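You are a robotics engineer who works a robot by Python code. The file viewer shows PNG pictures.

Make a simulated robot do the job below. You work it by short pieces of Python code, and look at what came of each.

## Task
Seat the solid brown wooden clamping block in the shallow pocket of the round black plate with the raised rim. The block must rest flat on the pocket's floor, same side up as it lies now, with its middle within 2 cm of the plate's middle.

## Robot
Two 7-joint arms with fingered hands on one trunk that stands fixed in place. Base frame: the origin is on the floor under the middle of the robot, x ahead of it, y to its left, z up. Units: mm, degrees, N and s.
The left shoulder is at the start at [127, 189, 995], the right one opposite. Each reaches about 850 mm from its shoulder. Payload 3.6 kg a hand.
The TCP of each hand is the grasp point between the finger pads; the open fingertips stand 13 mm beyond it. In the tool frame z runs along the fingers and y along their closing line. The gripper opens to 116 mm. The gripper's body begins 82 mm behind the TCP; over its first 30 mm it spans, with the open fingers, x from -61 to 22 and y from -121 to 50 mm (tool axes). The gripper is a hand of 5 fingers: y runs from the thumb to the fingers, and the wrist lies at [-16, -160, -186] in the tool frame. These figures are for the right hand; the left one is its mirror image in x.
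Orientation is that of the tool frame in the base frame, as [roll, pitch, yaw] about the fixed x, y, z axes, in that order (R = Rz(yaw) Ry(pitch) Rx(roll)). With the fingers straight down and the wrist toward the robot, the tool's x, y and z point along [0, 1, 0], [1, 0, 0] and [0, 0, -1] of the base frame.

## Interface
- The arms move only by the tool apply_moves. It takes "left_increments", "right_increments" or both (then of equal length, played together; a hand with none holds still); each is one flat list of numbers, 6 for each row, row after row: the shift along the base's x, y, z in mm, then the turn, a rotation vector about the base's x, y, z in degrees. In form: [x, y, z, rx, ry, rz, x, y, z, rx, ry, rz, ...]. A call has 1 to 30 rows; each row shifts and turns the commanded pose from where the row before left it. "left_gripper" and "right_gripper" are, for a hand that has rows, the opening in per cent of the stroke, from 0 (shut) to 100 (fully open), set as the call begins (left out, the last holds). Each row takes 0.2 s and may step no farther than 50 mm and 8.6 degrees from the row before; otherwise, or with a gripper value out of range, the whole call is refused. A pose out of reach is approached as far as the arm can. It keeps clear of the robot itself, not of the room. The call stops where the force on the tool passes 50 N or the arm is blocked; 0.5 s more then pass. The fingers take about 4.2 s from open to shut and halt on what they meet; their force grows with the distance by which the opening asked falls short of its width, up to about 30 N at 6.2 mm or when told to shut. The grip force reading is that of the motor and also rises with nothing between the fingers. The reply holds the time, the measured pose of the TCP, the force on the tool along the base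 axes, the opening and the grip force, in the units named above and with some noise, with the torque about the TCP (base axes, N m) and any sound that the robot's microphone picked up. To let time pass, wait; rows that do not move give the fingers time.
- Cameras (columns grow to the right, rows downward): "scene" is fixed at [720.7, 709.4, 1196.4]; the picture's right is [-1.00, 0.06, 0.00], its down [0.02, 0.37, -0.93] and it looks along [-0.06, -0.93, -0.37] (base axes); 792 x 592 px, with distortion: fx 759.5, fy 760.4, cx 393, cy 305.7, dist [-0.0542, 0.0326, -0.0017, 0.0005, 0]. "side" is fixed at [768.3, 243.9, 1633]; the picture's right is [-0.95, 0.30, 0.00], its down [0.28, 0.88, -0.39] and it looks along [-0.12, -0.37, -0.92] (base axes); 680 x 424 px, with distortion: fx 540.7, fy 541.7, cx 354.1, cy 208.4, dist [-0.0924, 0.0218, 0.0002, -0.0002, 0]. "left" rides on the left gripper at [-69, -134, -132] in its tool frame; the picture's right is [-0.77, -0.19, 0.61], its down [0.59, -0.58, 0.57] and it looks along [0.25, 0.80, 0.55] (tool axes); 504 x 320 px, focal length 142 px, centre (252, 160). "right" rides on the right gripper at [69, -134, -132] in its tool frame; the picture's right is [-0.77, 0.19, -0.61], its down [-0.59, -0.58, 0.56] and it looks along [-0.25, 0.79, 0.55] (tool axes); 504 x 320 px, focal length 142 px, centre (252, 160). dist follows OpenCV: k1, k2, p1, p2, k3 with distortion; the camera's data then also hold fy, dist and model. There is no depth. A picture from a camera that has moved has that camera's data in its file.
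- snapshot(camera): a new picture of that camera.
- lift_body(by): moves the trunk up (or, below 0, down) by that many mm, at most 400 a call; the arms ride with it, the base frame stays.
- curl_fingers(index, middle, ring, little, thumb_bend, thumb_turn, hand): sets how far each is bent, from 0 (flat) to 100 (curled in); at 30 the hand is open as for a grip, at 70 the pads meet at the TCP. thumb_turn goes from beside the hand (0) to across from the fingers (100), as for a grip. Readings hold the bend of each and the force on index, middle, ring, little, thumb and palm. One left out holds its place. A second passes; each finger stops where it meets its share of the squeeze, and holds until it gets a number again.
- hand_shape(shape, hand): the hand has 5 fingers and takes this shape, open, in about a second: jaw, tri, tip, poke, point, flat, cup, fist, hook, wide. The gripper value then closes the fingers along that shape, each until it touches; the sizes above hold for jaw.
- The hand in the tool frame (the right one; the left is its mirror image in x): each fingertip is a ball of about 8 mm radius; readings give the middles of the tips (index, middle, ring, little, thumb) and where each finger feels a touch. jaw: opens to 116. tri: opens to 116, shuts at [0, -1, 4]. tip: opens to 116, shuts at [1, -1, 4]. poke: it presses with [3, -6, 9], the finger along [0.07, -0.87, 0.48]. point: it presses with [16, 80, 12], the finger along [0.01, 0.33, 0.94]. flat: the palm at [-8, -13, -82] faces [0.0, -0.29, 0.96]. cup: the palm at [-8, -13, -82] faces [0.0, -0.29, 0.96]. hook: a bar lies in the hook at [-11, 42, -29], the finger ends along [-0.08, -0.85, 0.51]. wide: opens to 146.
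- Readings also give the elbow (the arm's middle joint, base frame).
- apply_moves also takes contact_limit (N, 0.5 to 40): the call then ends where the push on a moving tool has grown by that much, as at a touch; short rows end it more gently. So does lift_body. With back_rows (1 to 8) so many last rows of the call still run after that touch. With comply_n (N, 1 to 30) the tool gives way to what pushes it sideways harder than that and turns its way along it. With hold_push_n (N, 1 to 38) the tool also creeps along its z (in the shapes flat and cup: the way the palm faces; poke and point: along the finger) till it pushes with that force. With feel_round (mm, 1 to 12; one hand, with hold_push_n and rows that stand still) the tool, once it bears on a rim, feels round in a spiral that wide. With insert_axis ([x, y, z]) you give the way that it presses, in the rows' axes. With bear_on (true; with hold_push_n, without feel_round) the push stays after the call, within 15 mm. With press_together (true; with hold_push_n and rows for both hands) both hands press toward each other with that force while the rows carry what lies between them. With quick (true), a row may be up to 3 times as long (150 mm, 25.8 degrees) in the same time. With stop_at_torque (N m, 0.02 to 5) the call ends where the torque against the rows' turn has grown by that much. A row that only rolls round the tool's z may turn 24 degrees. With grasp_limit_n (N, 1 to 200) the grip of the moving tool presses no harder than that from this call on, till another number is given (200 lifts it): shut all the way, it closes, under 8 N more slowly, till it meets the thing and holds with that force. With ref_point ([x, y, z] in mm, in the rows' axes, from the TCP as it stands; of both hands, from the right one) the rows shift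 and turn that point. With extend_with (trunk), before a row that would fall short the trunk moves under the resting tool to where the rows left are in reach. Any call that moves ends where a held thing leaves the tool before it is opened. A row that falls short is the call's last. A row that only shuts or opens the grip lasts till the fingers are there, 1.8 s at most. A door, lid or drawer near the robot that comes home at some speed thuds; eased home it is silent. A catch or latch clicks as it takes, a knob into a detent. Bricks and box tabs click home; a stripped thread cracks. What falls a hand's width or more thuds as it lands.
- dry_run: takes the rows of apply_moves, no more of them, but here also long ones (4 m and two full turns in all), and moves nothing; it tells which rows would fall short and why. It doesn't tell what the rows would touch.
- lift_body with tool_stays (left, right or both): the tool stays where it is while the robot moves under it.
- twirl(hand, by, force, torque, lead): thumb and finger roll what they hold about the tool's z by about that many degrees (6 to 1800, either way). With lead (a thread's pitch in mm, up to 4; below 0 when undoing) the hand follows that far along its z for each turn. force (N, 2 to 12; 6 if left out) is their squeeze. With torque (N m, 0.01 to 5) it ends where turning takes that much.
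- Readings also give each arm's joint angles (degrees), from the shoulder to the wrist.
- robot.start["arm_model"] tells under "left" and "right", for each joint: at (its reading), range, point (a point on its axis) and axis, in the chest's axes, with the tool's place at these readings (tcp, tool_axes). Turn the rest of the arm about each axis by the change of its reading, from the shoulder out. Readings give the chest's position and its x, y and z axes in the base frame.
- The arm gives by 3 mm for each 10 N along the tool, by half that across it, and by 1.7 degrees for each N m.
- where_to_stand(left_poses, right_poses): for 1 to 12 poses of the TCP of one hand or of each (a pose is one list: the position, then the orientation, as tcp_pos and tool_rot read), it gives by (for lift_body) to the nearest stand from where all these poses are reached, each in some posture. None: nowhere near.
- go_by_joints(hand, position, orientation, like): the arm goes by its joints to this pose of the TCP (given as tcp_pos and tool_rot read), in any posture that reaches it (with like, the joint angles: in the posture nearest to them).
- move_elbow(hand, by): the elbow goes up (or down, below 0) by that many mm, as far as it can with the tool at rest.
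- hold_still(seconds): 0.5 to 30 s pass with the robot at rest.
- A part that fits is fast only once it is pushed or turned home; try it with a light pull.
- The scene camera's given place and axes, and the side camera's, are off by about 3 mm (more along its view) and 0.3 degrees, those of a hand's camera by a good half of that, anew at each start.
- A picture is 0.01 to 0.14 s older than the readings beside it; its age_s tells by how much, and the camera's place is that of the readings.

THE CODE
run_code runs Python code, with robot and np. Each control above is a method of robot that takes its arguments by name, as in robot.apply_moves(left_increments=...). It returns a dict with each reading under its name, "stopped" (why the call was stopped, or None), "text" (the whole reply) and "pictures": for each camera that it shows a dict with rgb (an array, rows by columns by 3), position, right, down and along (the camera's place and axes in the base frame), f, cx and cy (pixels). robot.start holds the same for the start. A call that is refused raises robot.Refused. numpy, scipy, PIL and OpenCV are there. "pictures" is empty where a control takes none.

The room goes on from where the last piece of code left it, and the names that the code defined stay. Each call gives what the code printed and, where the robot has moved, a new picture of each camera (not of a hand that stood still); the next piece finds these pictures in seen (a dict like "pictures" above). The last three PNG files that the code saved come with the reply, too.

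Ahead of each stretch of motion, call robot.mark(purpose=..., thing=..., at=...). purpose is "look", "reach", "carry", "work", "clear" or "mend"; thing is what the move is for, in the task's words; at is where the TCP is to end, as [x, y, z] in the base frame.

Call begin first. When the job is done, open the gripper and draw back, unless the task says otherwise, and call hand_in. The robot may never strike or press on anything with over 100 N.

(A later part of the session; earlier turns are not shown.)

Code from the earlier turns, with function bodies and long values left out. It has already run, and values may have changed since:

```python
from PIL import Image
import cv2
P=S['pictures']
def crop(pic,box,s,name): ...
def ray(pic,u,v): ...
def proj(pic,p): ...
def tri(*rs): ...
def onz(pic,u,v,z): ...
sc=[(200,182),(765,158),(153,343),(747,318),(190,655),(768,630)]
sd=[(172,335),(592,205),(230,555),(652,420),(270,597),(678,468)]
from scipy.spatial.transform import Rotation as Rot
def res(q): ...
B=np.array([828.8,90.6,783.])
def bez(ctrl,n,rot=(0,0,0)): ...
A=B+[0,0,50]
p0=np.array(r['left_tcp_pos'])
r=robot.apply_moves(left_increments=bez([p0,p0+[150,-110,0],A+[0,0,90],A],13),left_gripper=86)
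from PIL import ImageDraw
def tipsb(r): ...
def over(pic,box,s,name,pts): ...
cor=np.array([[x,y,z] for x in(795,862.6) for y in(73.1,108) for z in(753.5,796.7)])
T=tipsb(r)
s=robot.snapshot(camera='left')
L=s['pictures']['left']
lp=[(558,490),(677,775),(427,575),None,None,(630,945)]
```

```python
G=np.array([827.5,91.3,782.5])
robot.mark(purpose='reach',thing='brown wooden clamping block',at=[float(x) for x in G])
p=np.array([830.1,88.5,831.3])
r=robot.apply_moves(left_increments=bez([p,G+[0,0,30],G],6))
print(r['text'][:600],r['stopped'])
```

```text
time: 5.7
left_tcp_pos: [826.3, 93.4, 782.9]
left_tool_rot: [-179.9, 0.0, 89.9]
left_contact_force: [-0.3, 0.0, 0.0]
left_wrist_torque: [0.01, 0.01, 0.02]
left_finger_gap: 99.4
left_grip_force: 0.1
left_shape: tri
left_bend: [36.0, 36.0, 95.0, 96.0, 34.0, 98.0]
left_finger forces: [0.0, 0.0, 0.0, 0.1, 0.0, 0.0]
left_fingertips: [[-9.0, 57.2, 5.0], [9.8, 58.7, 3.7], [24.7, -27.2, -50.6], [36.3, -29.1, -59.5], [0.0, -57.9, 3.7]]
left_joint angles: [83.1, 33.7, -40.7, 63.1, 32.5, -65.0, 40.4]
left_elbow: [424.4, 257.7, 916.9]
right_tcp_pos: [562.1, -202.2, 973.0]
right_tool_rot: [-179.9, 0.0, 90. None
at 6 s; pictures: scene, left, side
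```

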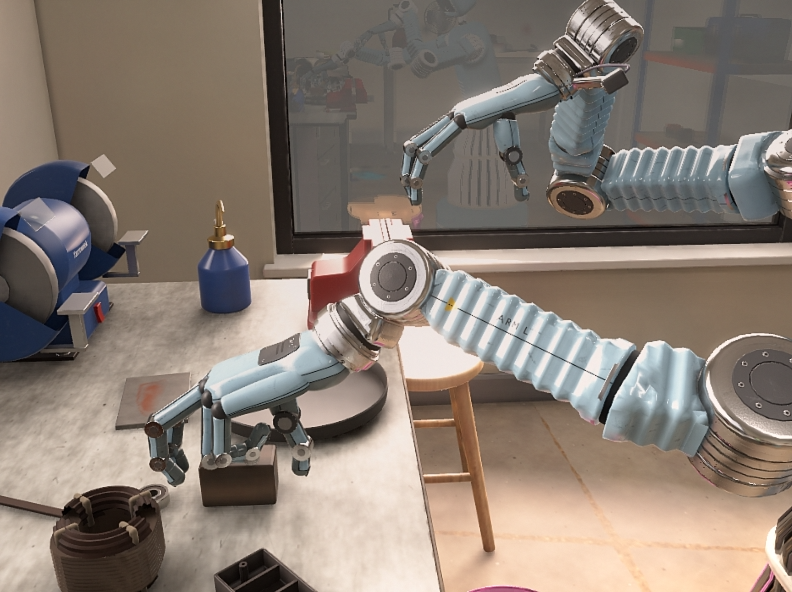

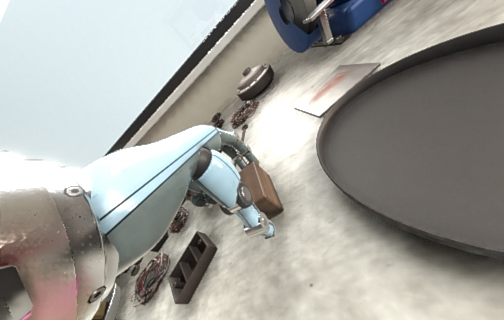

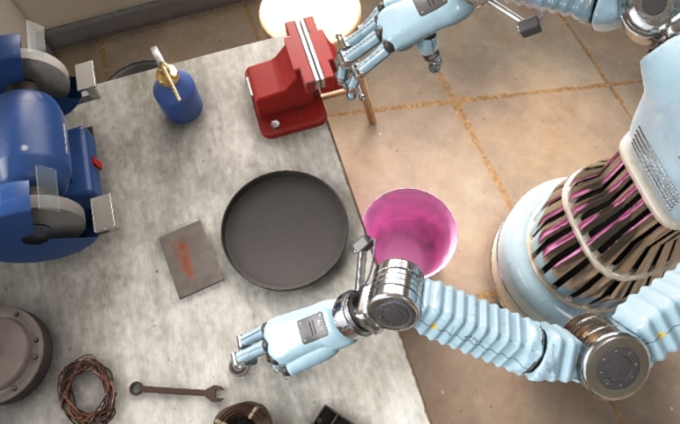

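```python
r=robot.apply_moves(left_increments=[1.0,-2.0,0,0,0,0]+[0]*6*7,left_gripper=0,grasp_limit_n=15)
print(r['text'][:900],r['stopped'])
```

```text
time: 7.8
left_tcp_pos: [827.3, 90.0, 783.4]
left_tool_rot: [180.0, 0.0, 89.8]
left_contact_force: [-0.4, -0.2, 0.4]
left_mean force: [-0.36, 0.05, 0.37]
left_wrist_torque: [0.04, -0.07, 0.02]
left_finger_gap: 77.7
left_grip_force: 15.2
left_shape: tri
left_bend: [46.0, 47.0, 99.0, 100.0, 40.0, 99.0]
left_finger forces: [7.1, 7.0, 0.0, 0.0, 15.0, 0.0]
left_fingertips: [[-8.8, 41.9, 5.0], [9.0, 41.3, 4.9], [25.7, -27.7, -59.6], [37.1, -27.2, -68.4], [0.4, -50.9, 4.9]]
left_touch: [[-9.5, 35.8, 4.9], [9.4, 35.7, 5.7], -, -, [-2.6, -32.9, -12.5]]
left_joint angles: [83.4, 33.3, -40.8, 62.5, 32.4, -64.7, 40.4]
left_elbow: [423.8, 255.6, 919.2]
right_tcp_pos: [561.9, -202.3, 973.0]
right_tool_rot: [-179.9, 0.0, 90.0]
right_contact_force: [0.6, -1.1, -0.5]
right_mean force: [0.03, 0.01, -0.09]
right_wrist_torque: [0.0, 0.03, 0.0]
right_finger_gap: 116.1
right_grip_force: 0.0
right_shape: jaw
r None
at 8 s; pictures: scene, left, side
```

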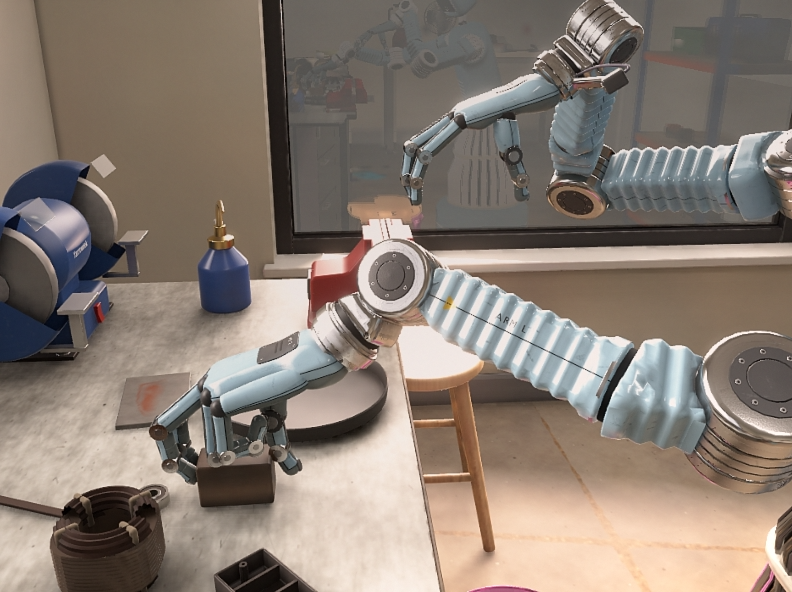

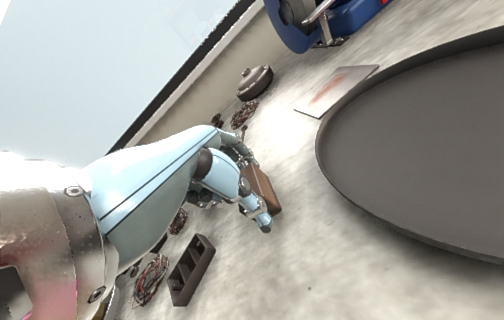

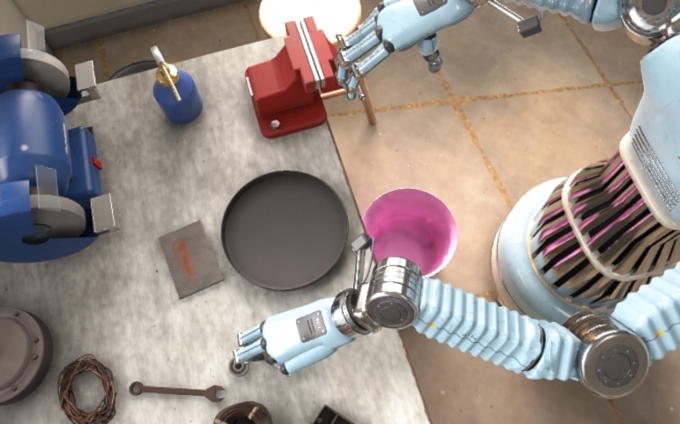

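```python
T=tipsb(r)
R=Rot.from_euler('xyz',r['left_tool_rot'],degrees=True).as_matrix()
tc=np.array([[-9.5, 35.8, 4.9], [9.4, 35.7, 5.7],[-2.6, -32.9, -12.5]])@R.T+r['left_tcp_pos'];print(tc)
over(seen['scene'],(140,390,320,520),7,'a.png',[('red',cor),('lime',T),('yellow',tc)])
over(seen['left'],(200,120,310,250),8,'b.png',[('red',cor),('lime',T),('yellow',tc)])
```

```text
[[863.1  80.4 778.5]
 [863.   99.3 777.7]
 [794.4  87.5 795.9]]
at 8 s; pictures: a.png, b.png
```

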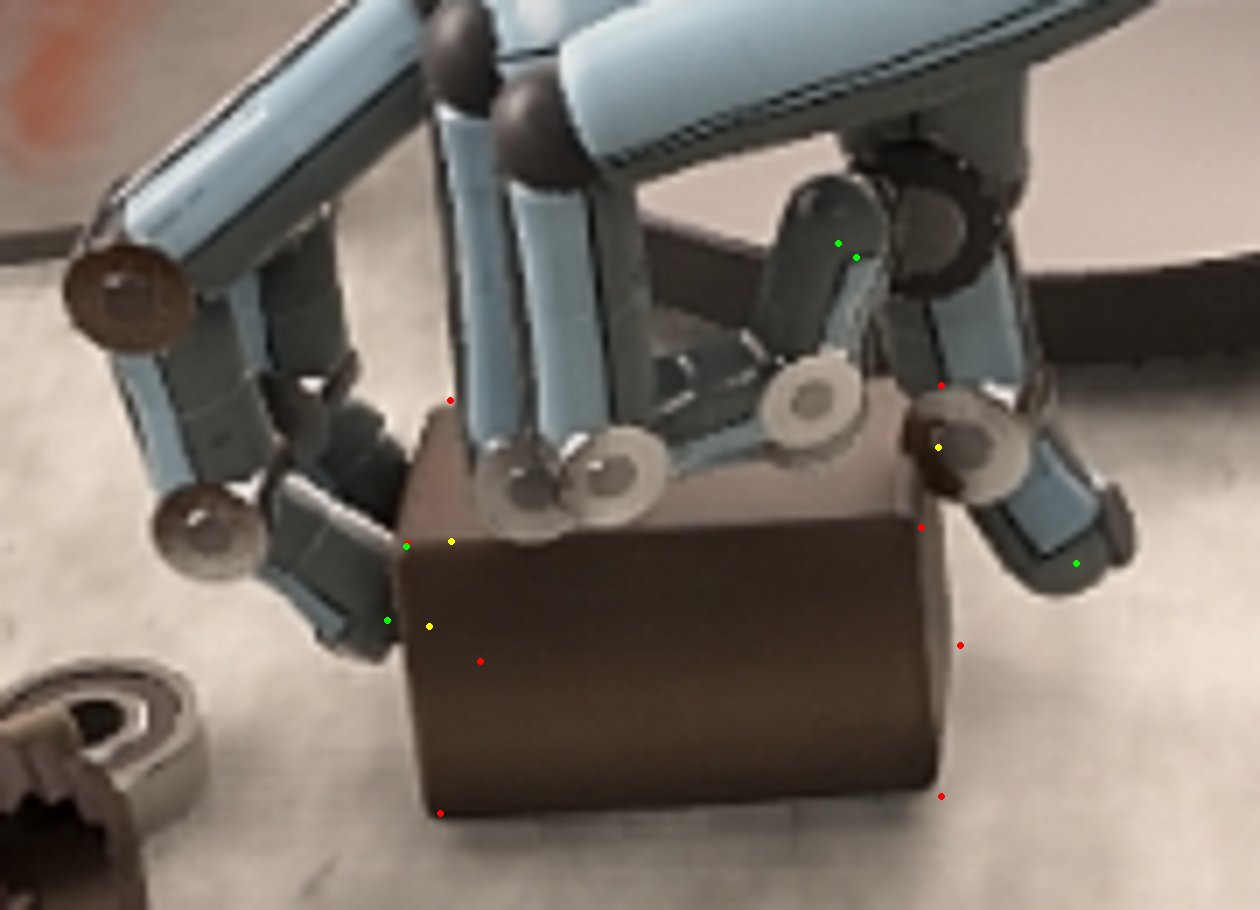

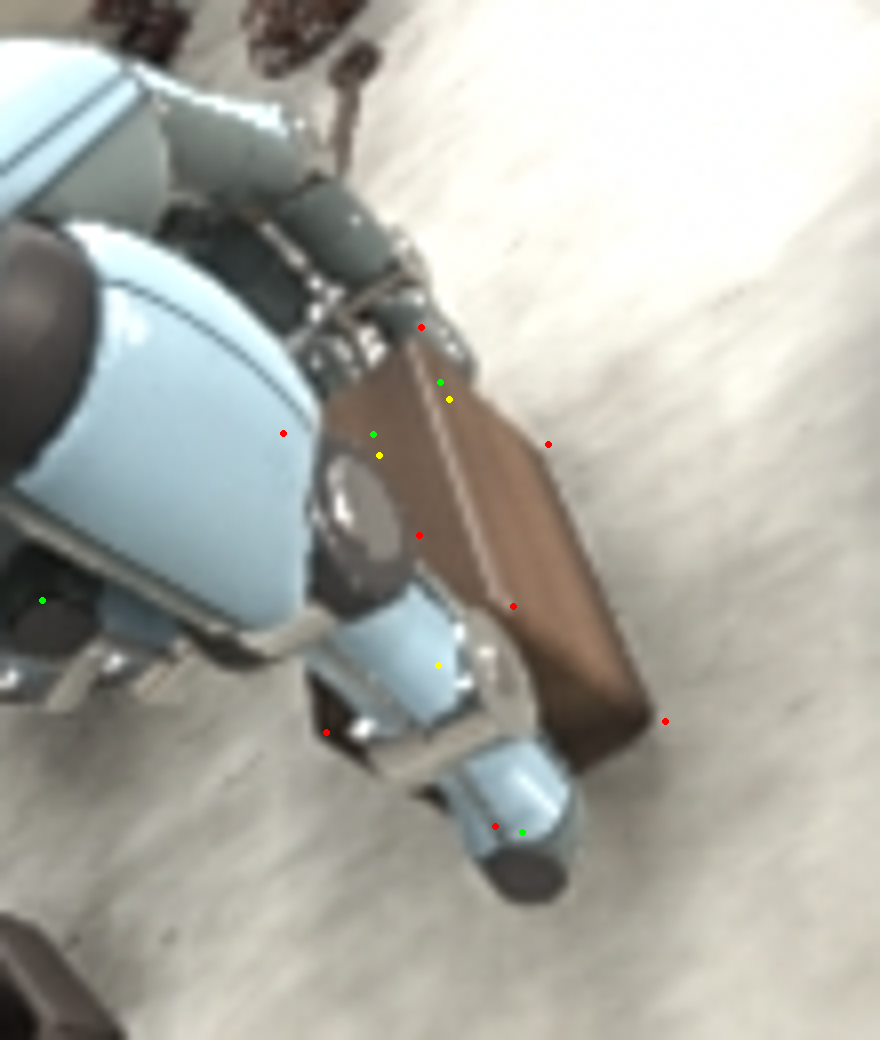

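```python
robot.mark(purpose='carry',thing='brown wooden clamping block',at=[782.5,-101.5,788.0])
r=robot.apply_moves(left_increments=bez([[0,0,0],[0,0,22]],5))
print(r['text'][:680],r['stopped'])
s=robot.snapshot(camera='scene')['pictures']['scene']
over(s,(140,380,320,510),7,'a.png',[('red',cor+[1,0,22])])
```

```text
time: 9.3
left_tcp_pos: [828.2, 89.9, 805.0]
left_tool_rot: [-179.8, 0.0, 89.9]
left_contact_force: [1.3, -0.1, -1.7]
left_wrist_torque: [-0.06, 0.01, -0.01]
left_finger_gap: 77.7
left_grip_force: 14.5
left_shape: tri
left_bend: [46.0, 47.0, 100.0, 100.0, 40.0, 99.0]
left_finger forces: [7.4, 7.0, 0.0, 0.1, 14.6, 0.0]
left_fingertips: [[-8.8, 41.9, 5.0], [9.0, 41.3, 4.9], [26.4, -24.5, -64.9], [38.0, -27.1, -72.0], [0.4, -50.9, 4.9]]
left_touch: [[-9.2, 36.6, 5.6], [9.0, 36.7, 5.2], -, -, [-1.5, -33.0, -13.2]]
left_joint angles: [85.2, 33.8, -39.9, 62.7, 33.6, -66.9, 39.3]
left_elbow: [427.4, 256.4, 926.0]
right_tcp_pos: [562.2, -202.3, 972.8]
right_tool_rot: [-179.9, 0.0 None
at 9 s; pictures: scene, left, side, a.png
```

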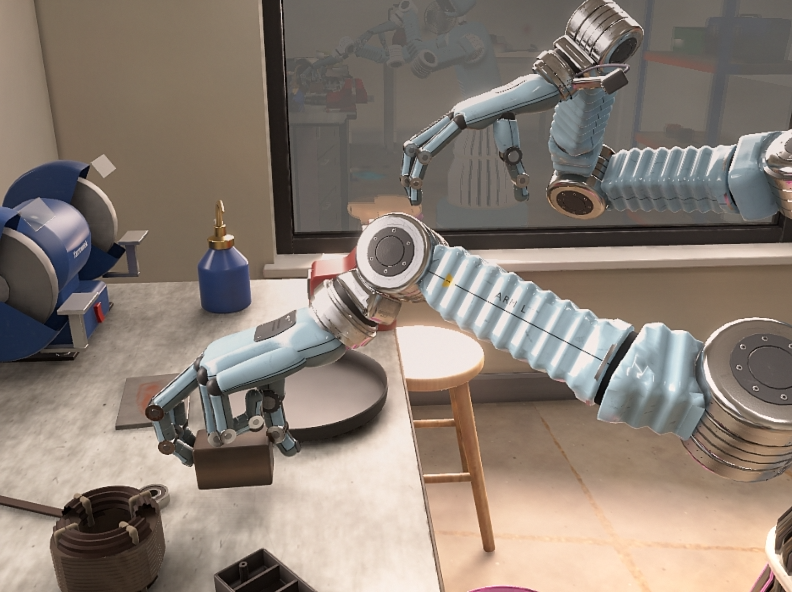

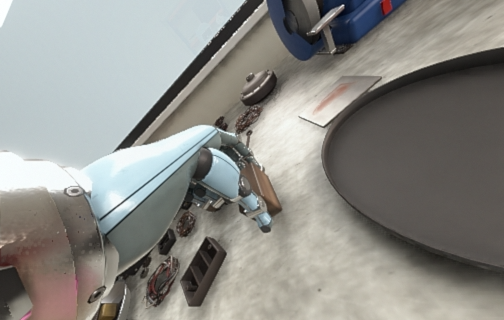

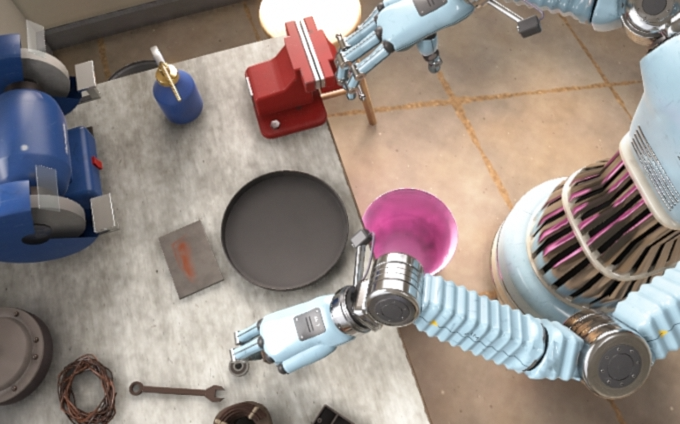

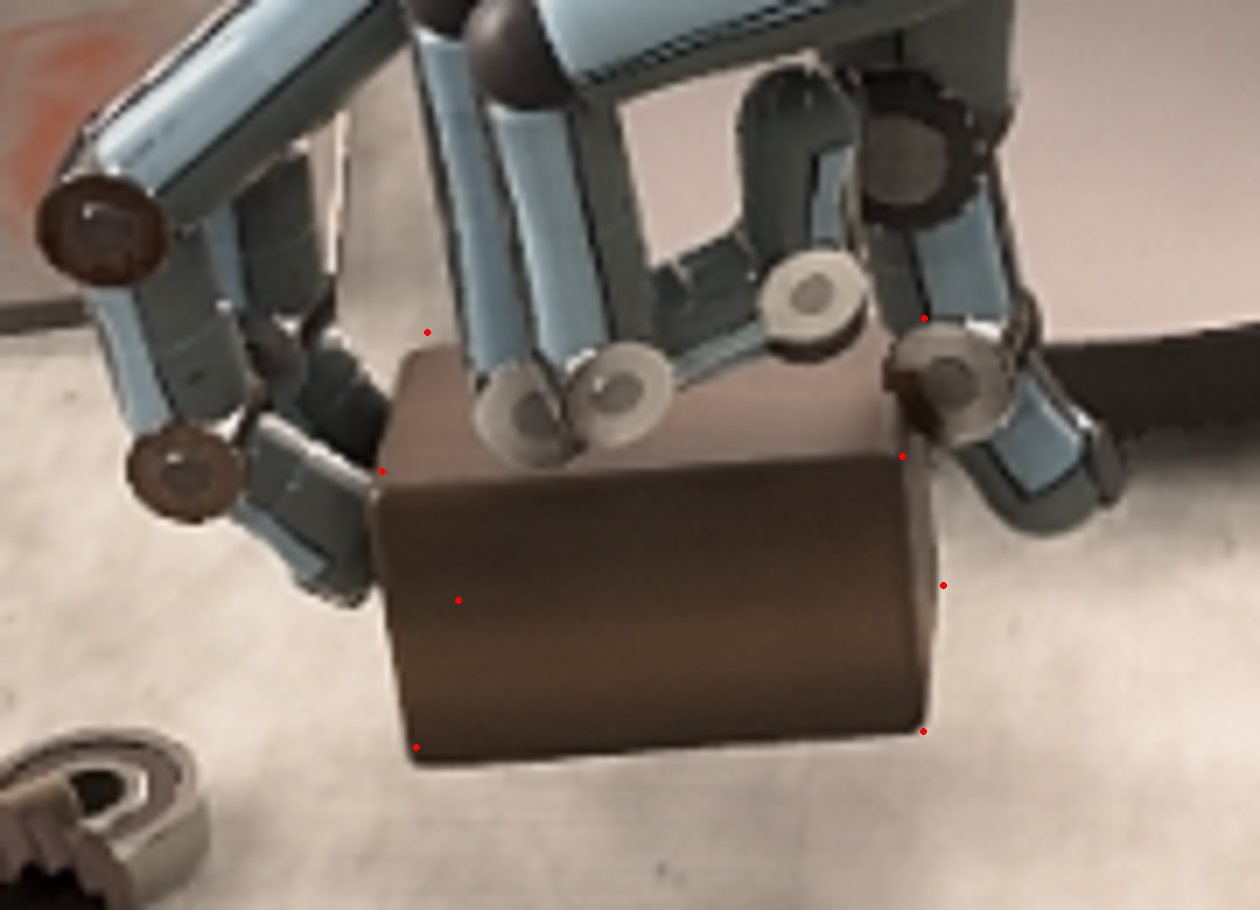

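```python
p=np.array(r['left_tcp_pos']);D=np.array([781.5,-100.5,799.])
rows=bez([p,p+[0,-15,45],D+[5,25,55],D],14,rot=(-0.3,-1.5,-20))
print(p+np.cumsum(np.array(rows).reshape(-1,6)[:,:3],0))
t=robot.dry_run(left_increments=rows)['text'];print(t)
if t.startswith('every row'):
    r=robot.apply_moves(left_increments=rows)
    print(r['text'][:680],r['stopped'])
```

```text
[[ 828.2   88.9  807.6]
 [ 827.5   84.4  814.3]
 [ 825.6   74.6  822.6]
 [ 822.1   59.2  830.1]
 [ 817.3   39.7  835.6]
 [ 811.6   17.4  838.8]
 [ 805.5   -6.3  839.4]
 [ 799.3  -29.9  837.4]
 [ 793.6  -51.9  832.8]
 [ 788.7  -70.9  825.8]
 [ 785.   -85.5  817.1]
 [ 782.8  -94.8  808.2]
 [ 781.8  -99.3  801.5]
 [ 781.5 -100.5  799. ]]
every row is in reach
left fingertips at the last pose, as now bent (base frame): [[817.0, -123.0, 796.0], [822.0, -105.0, 796.0], [764.0, -66.0, 864.0], [766.0, -54.0, 871.0], [733.0, -82.0, 794.0]]
time: 10.7
left_tcp_pos: [815.5, 27.8, 837.9]
left_tool_rot: [179.7, -0.1, 83.2]
left_contact_force: [-0.3, 0.8, 0.4]
left_wrist_torque: [-0.04, 0.07, -0.01]
left_finger_gap: 50.8
left_grip_force: 0.0
left_shape: tri
left_bend: [56.0, 56.0, 97.0, 98.0, 49.0, 100.0]
left_finger forces: [0.0, 0.0, 0.0, 0.0, 0.0, 0.1]
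left_fingertips: [[-8.4, 28.4, 4.3], [10.5, 28.3, 4.1], [26.6, -27.2, -54.3], [36.7, -30.2, -64.1], [-0.5, -39.1, 5.4]]
left_joint angles: [89.1, 30.2, -39.7, 63.6, 35.7, -69.1, 36.1]
left_elbow: [437.2, 233.2, 942.0]
right_tcp_pos: [562.0, -202.7, 972.8]
right_tool_rot: [-179.9, 0.0, 90.0]
right_contact_force: [0.3, -0.4, -0.5]
right_wrist_torque: [-0.04, -0.0 stopped in row 6 (left hand): the held thing left the tool; the commanded pose is now the measured one
at 11 s; pictures: scene, left, side
```

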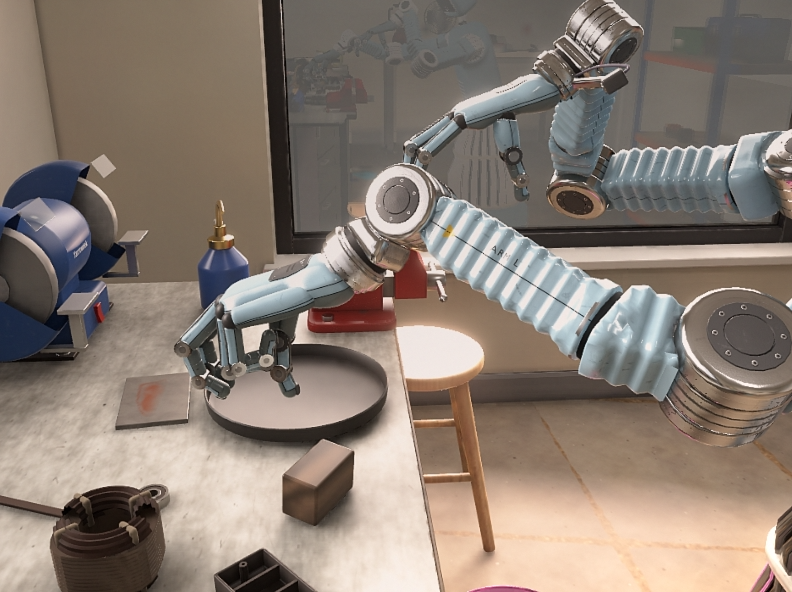

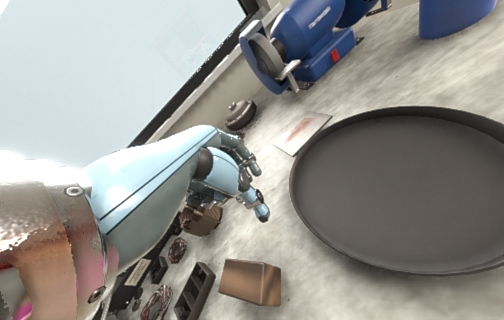

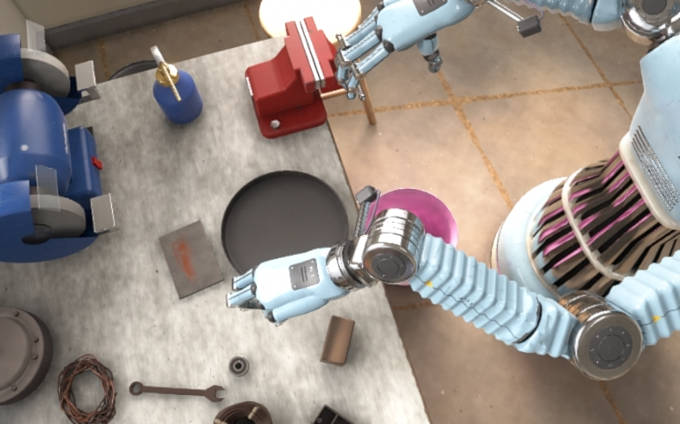

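```python
print(r['text'][680:])
P2={k:robot.snapshot(camera=k)['pictures'][k] for k in('scene','side','left','right')}
crop(P2['scene'],(260,425,380,535),8,'a.png')
crop(P2['side'],(295,300,385,380),10,'b.png')
crop(P2['left'],(200,240,300,320),10,'c.png')
```

```text
1, 0.05]
right_finger_gap: 116.1
right_grip_force: 0.2
right_shape: jaw
right_bend: [30.0, 30.0, 30.0, 30.0, 30.0, 98.0]
right_finger forces: [0.0, 0.0, 0.1, 0.1, 0.0, 0.0]
right_fingertips: [[9.1, 66.3, 3.7], [-10.6, 65.4, 4.8], [-27.5, 65.5, 0.1], [-44.0, 66.0, -20.3], [0.4, -66.9, 3.5]]
right_joint angles: [70.5, 59.1, -3.0, 126.9, 56.8, -115.1, 48.3]
right_elbow: [352.3, -402.7, 943.1]
left joints allow a turn about the tool's z of: [40.0, -40.0]
trunk travel left (down, up): [-186.0, 576.0]
chest position: [87.7, -1.3, 993.9]
chest axes: [[0.9568, -0.0002, -0.2907], [0.0003, 1.0, 0.0004], [0.2907, -0.0004, 0.9568]]
stopped in row 6 (left hand): the held thing left the tool; the commanded pose is now the measured one
at 12 s; pictures: a.png, b.png, c.png
```

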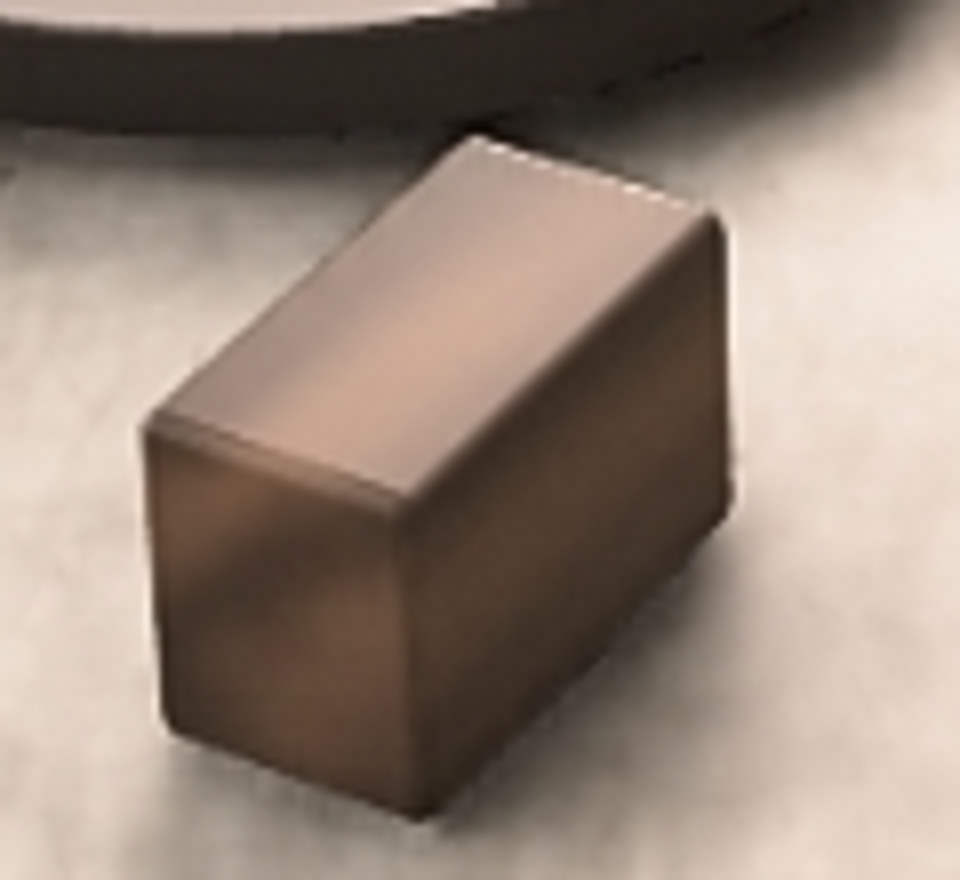

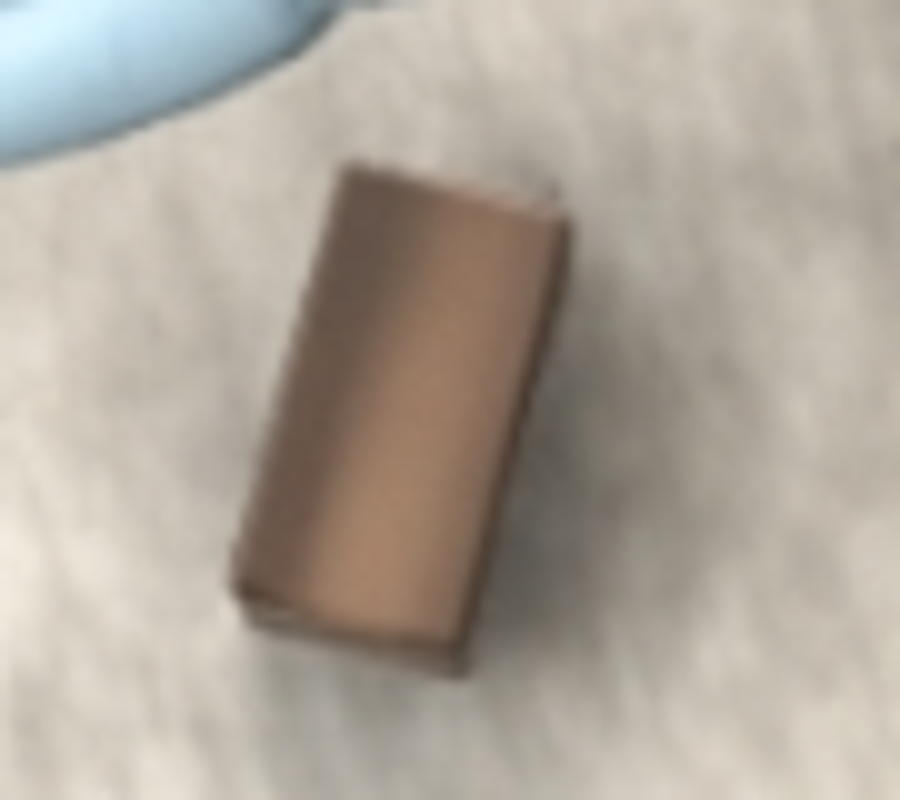

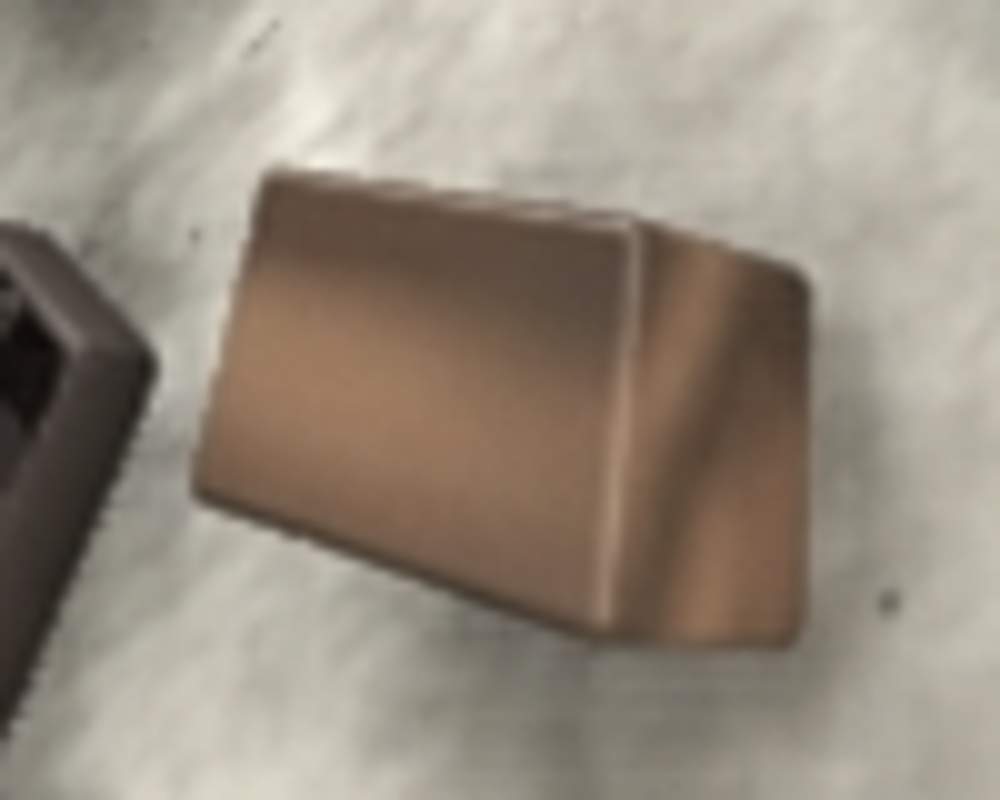

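```python
sc2=[(472,132),(725,213),(142,422),(402,508),(420,825)]
sd2=[(343,160),(572,212),(230,590),(462,645),(465,680)]
lf2=[(637,220),(603,635),(265,170),(192,495),None]
Q=[]
for a,b,c in zip(sc2,sd2,lf2):
    rs=[ray(P2['scene'],259.5+a[0]/8,424.5+a[1]/8),ray(P2['side'],294.5+b[0]/10,299.5+b[1]/10)]
    q=tri(*rs);Q.append(q[0]);print(q[0],np.array(q[1]), onz(P2['left'],199.5+c[0]/10,239.5+c[1]/10,796.5) if c else '')
Q=np.array(Q)
print(np.linalg.norm(Q[0]-Q[1]),np.linalg.norm(Q[0]-Q[2]))
def face(pic,pts,w,h,gain=None):
    M=cv2.getPerspectiveTransform(np.float32([[0,0],[w,0],[w,h],[0,h]]),np.float32(pts))
    im=cv2.warpPerspective(pic['rgb'],M,(w,h),flags=cv2.INTER_CUBIC|cv2.WARP_INVERSE_MAP).astype(float)
    m=im[h//6:-h//6,w//6:-w//6].mean()
    return np.clip((im/m-1)*1.6*120+120,0,255).astype(np.uint8)
def px(l,o,s):return [(o[0]-.5+a/s,o[1]-.5+b/s) for a,b in l]
can=Image.new('RGB',(1150,760),'white');d=ImageDraw.Draw(can)
def put(im,x,y,t):can.paste(Image.fromarray(im),(x,y+14));d.text((x,y),t,fill='black')
put(face(P['side'],px([sd[0],sd[1],sd[3],sd[2]],(245,305),10),340,175),0,0,'old top (side cam) left=+x, down=+y')
put(face(P['scene'],px([sc[0],sc[1],sc[3],sc[2]],(180,425),8),340,175),0,200,'old top scene')
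put(face(P['scene'],px([sc[2],sc[3],sc[5],sc[4]],(180,425),8),340,220),0,400,'old +y face')
put(face(P2['side'],px([sd2[2],sd2[0],sd2[1],sd2[3]],(295,300),10),340,175),400,0,'new top side')
put(face(P2['left'],px([lf2[2],lf2[0],lf2[1],lf2[3]],(200,240),10),340,175),400,200,'new top left')
put(face(P2['scene'],px([sc2[3],sc2[1],(735,510),sc2[4]],(260,425),8),340,220),400,400,'new -x+y face')
put(face(L,px([(558,490),(677,775),(520,880),(427,575)],(200,120),8),340,175),800,0,'old top (left cam)')
put(face(L,px([(677,775),(558,490),(660,575),(785,850)],(200,120),8),340,220),800,200,'old -y face (left cam)')
put(face(L,px([(520,880),(677,775),(785,850),(630,945)],(200,120),8),175,220),780,450,'old -x end')
put(face(P2['left'],px([lf2[1],lf2[0],(812,275),(800,645)][::1],(200,240),10)[::1],175,220)[:,::-1].copy(),970,450,'new -y end')
can.save('a.png')
e=face(P2['scene'],px([sc2[2],sc2[3],sc2[4],(165,730)],(260,425),8),350,440);Image.fromarray(e).save('b.png')
crop(P['left'],(285,118,325,155),20,'c.png')
```

```text
[753.6  70.6 797.5] [1.6 1.6] [750.1  73.5 796.5]
[722.5  88.8 796.4] [1.1 1.1] [719.2  92.2 796.5]
[788.9 128.2 796.7] [1.1 1.1] [785.5 130.5 796.5]
[758.4 146.5 796.8] [0.5 0.5] [754.8 149.3 796.5]
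[758.6 146.8 753.8] [0.9 0.9] 
36.02248340405155 67.58248842339164
at 12 s; pictures: a.png, b.png, c.png
```

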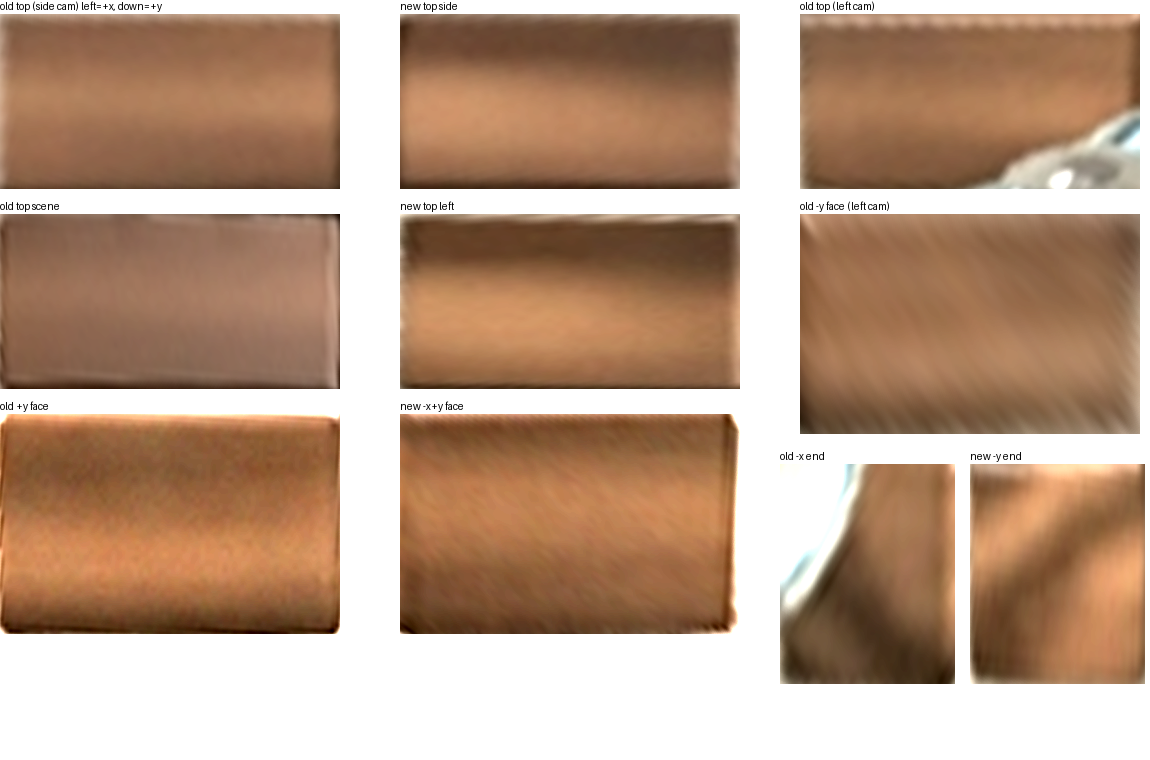

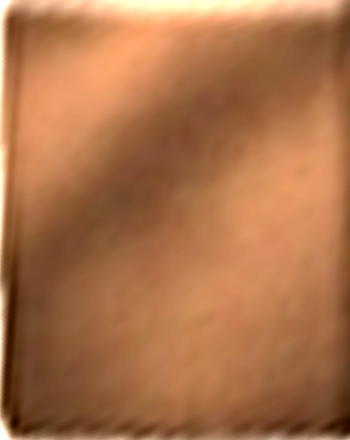

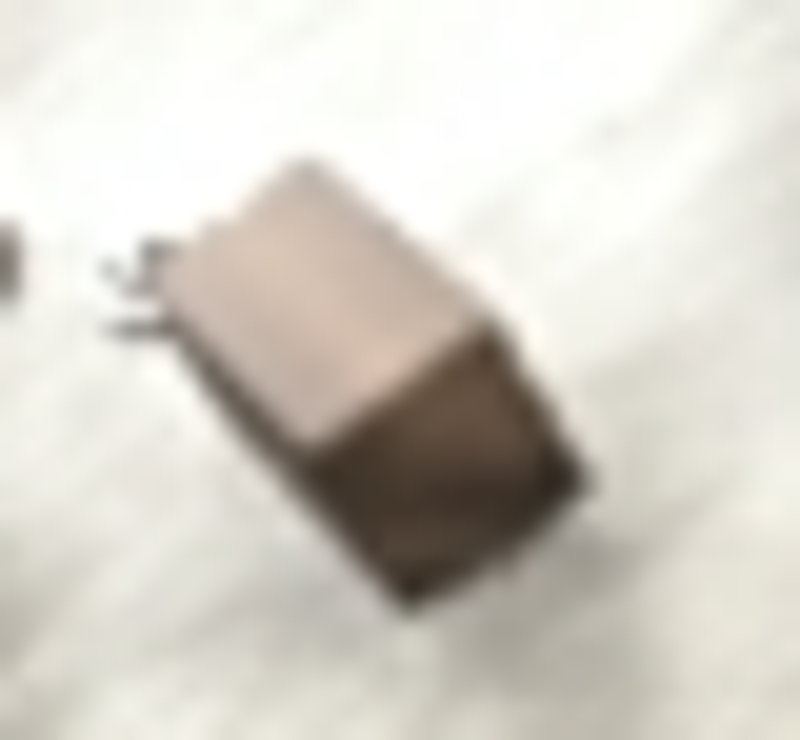

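```python
print(seen.keys())
old=dict(seen)
if 'scene' in seen: over(seen['scene'],(160,280,340,420),7,'a.png',[('lime',tipsb(r))])
s=robot.snapshot(camera='scene');print(s.keys())
crop(s['pictures']['scene'],(160,280,340,420),7,'b.png')
crop(robot.snapshot(camera='right')['pictures']['right'],(0,0,300,220),4,'c.png')
print(robot.dry_run(left_increments=[0]*6)['text'])
```

```text
dict_keys(['scene', 'right', 'left', 'side'])
dict_keys(['stopped', 'text', 'taken', 'pictures'])
every row is in reach
left fingertips at the last pose, as now bent (base frame): [[821.0, 18.0, 834.0], [823.0, 38.0, 833.0], [791.0, 58.0, 889.0], [791.0, 69.0, 898.0], [797.0, 31.0, 833.0]]
at 12 s; pictures: scene, left, side, a.png, b.png, c.png
```

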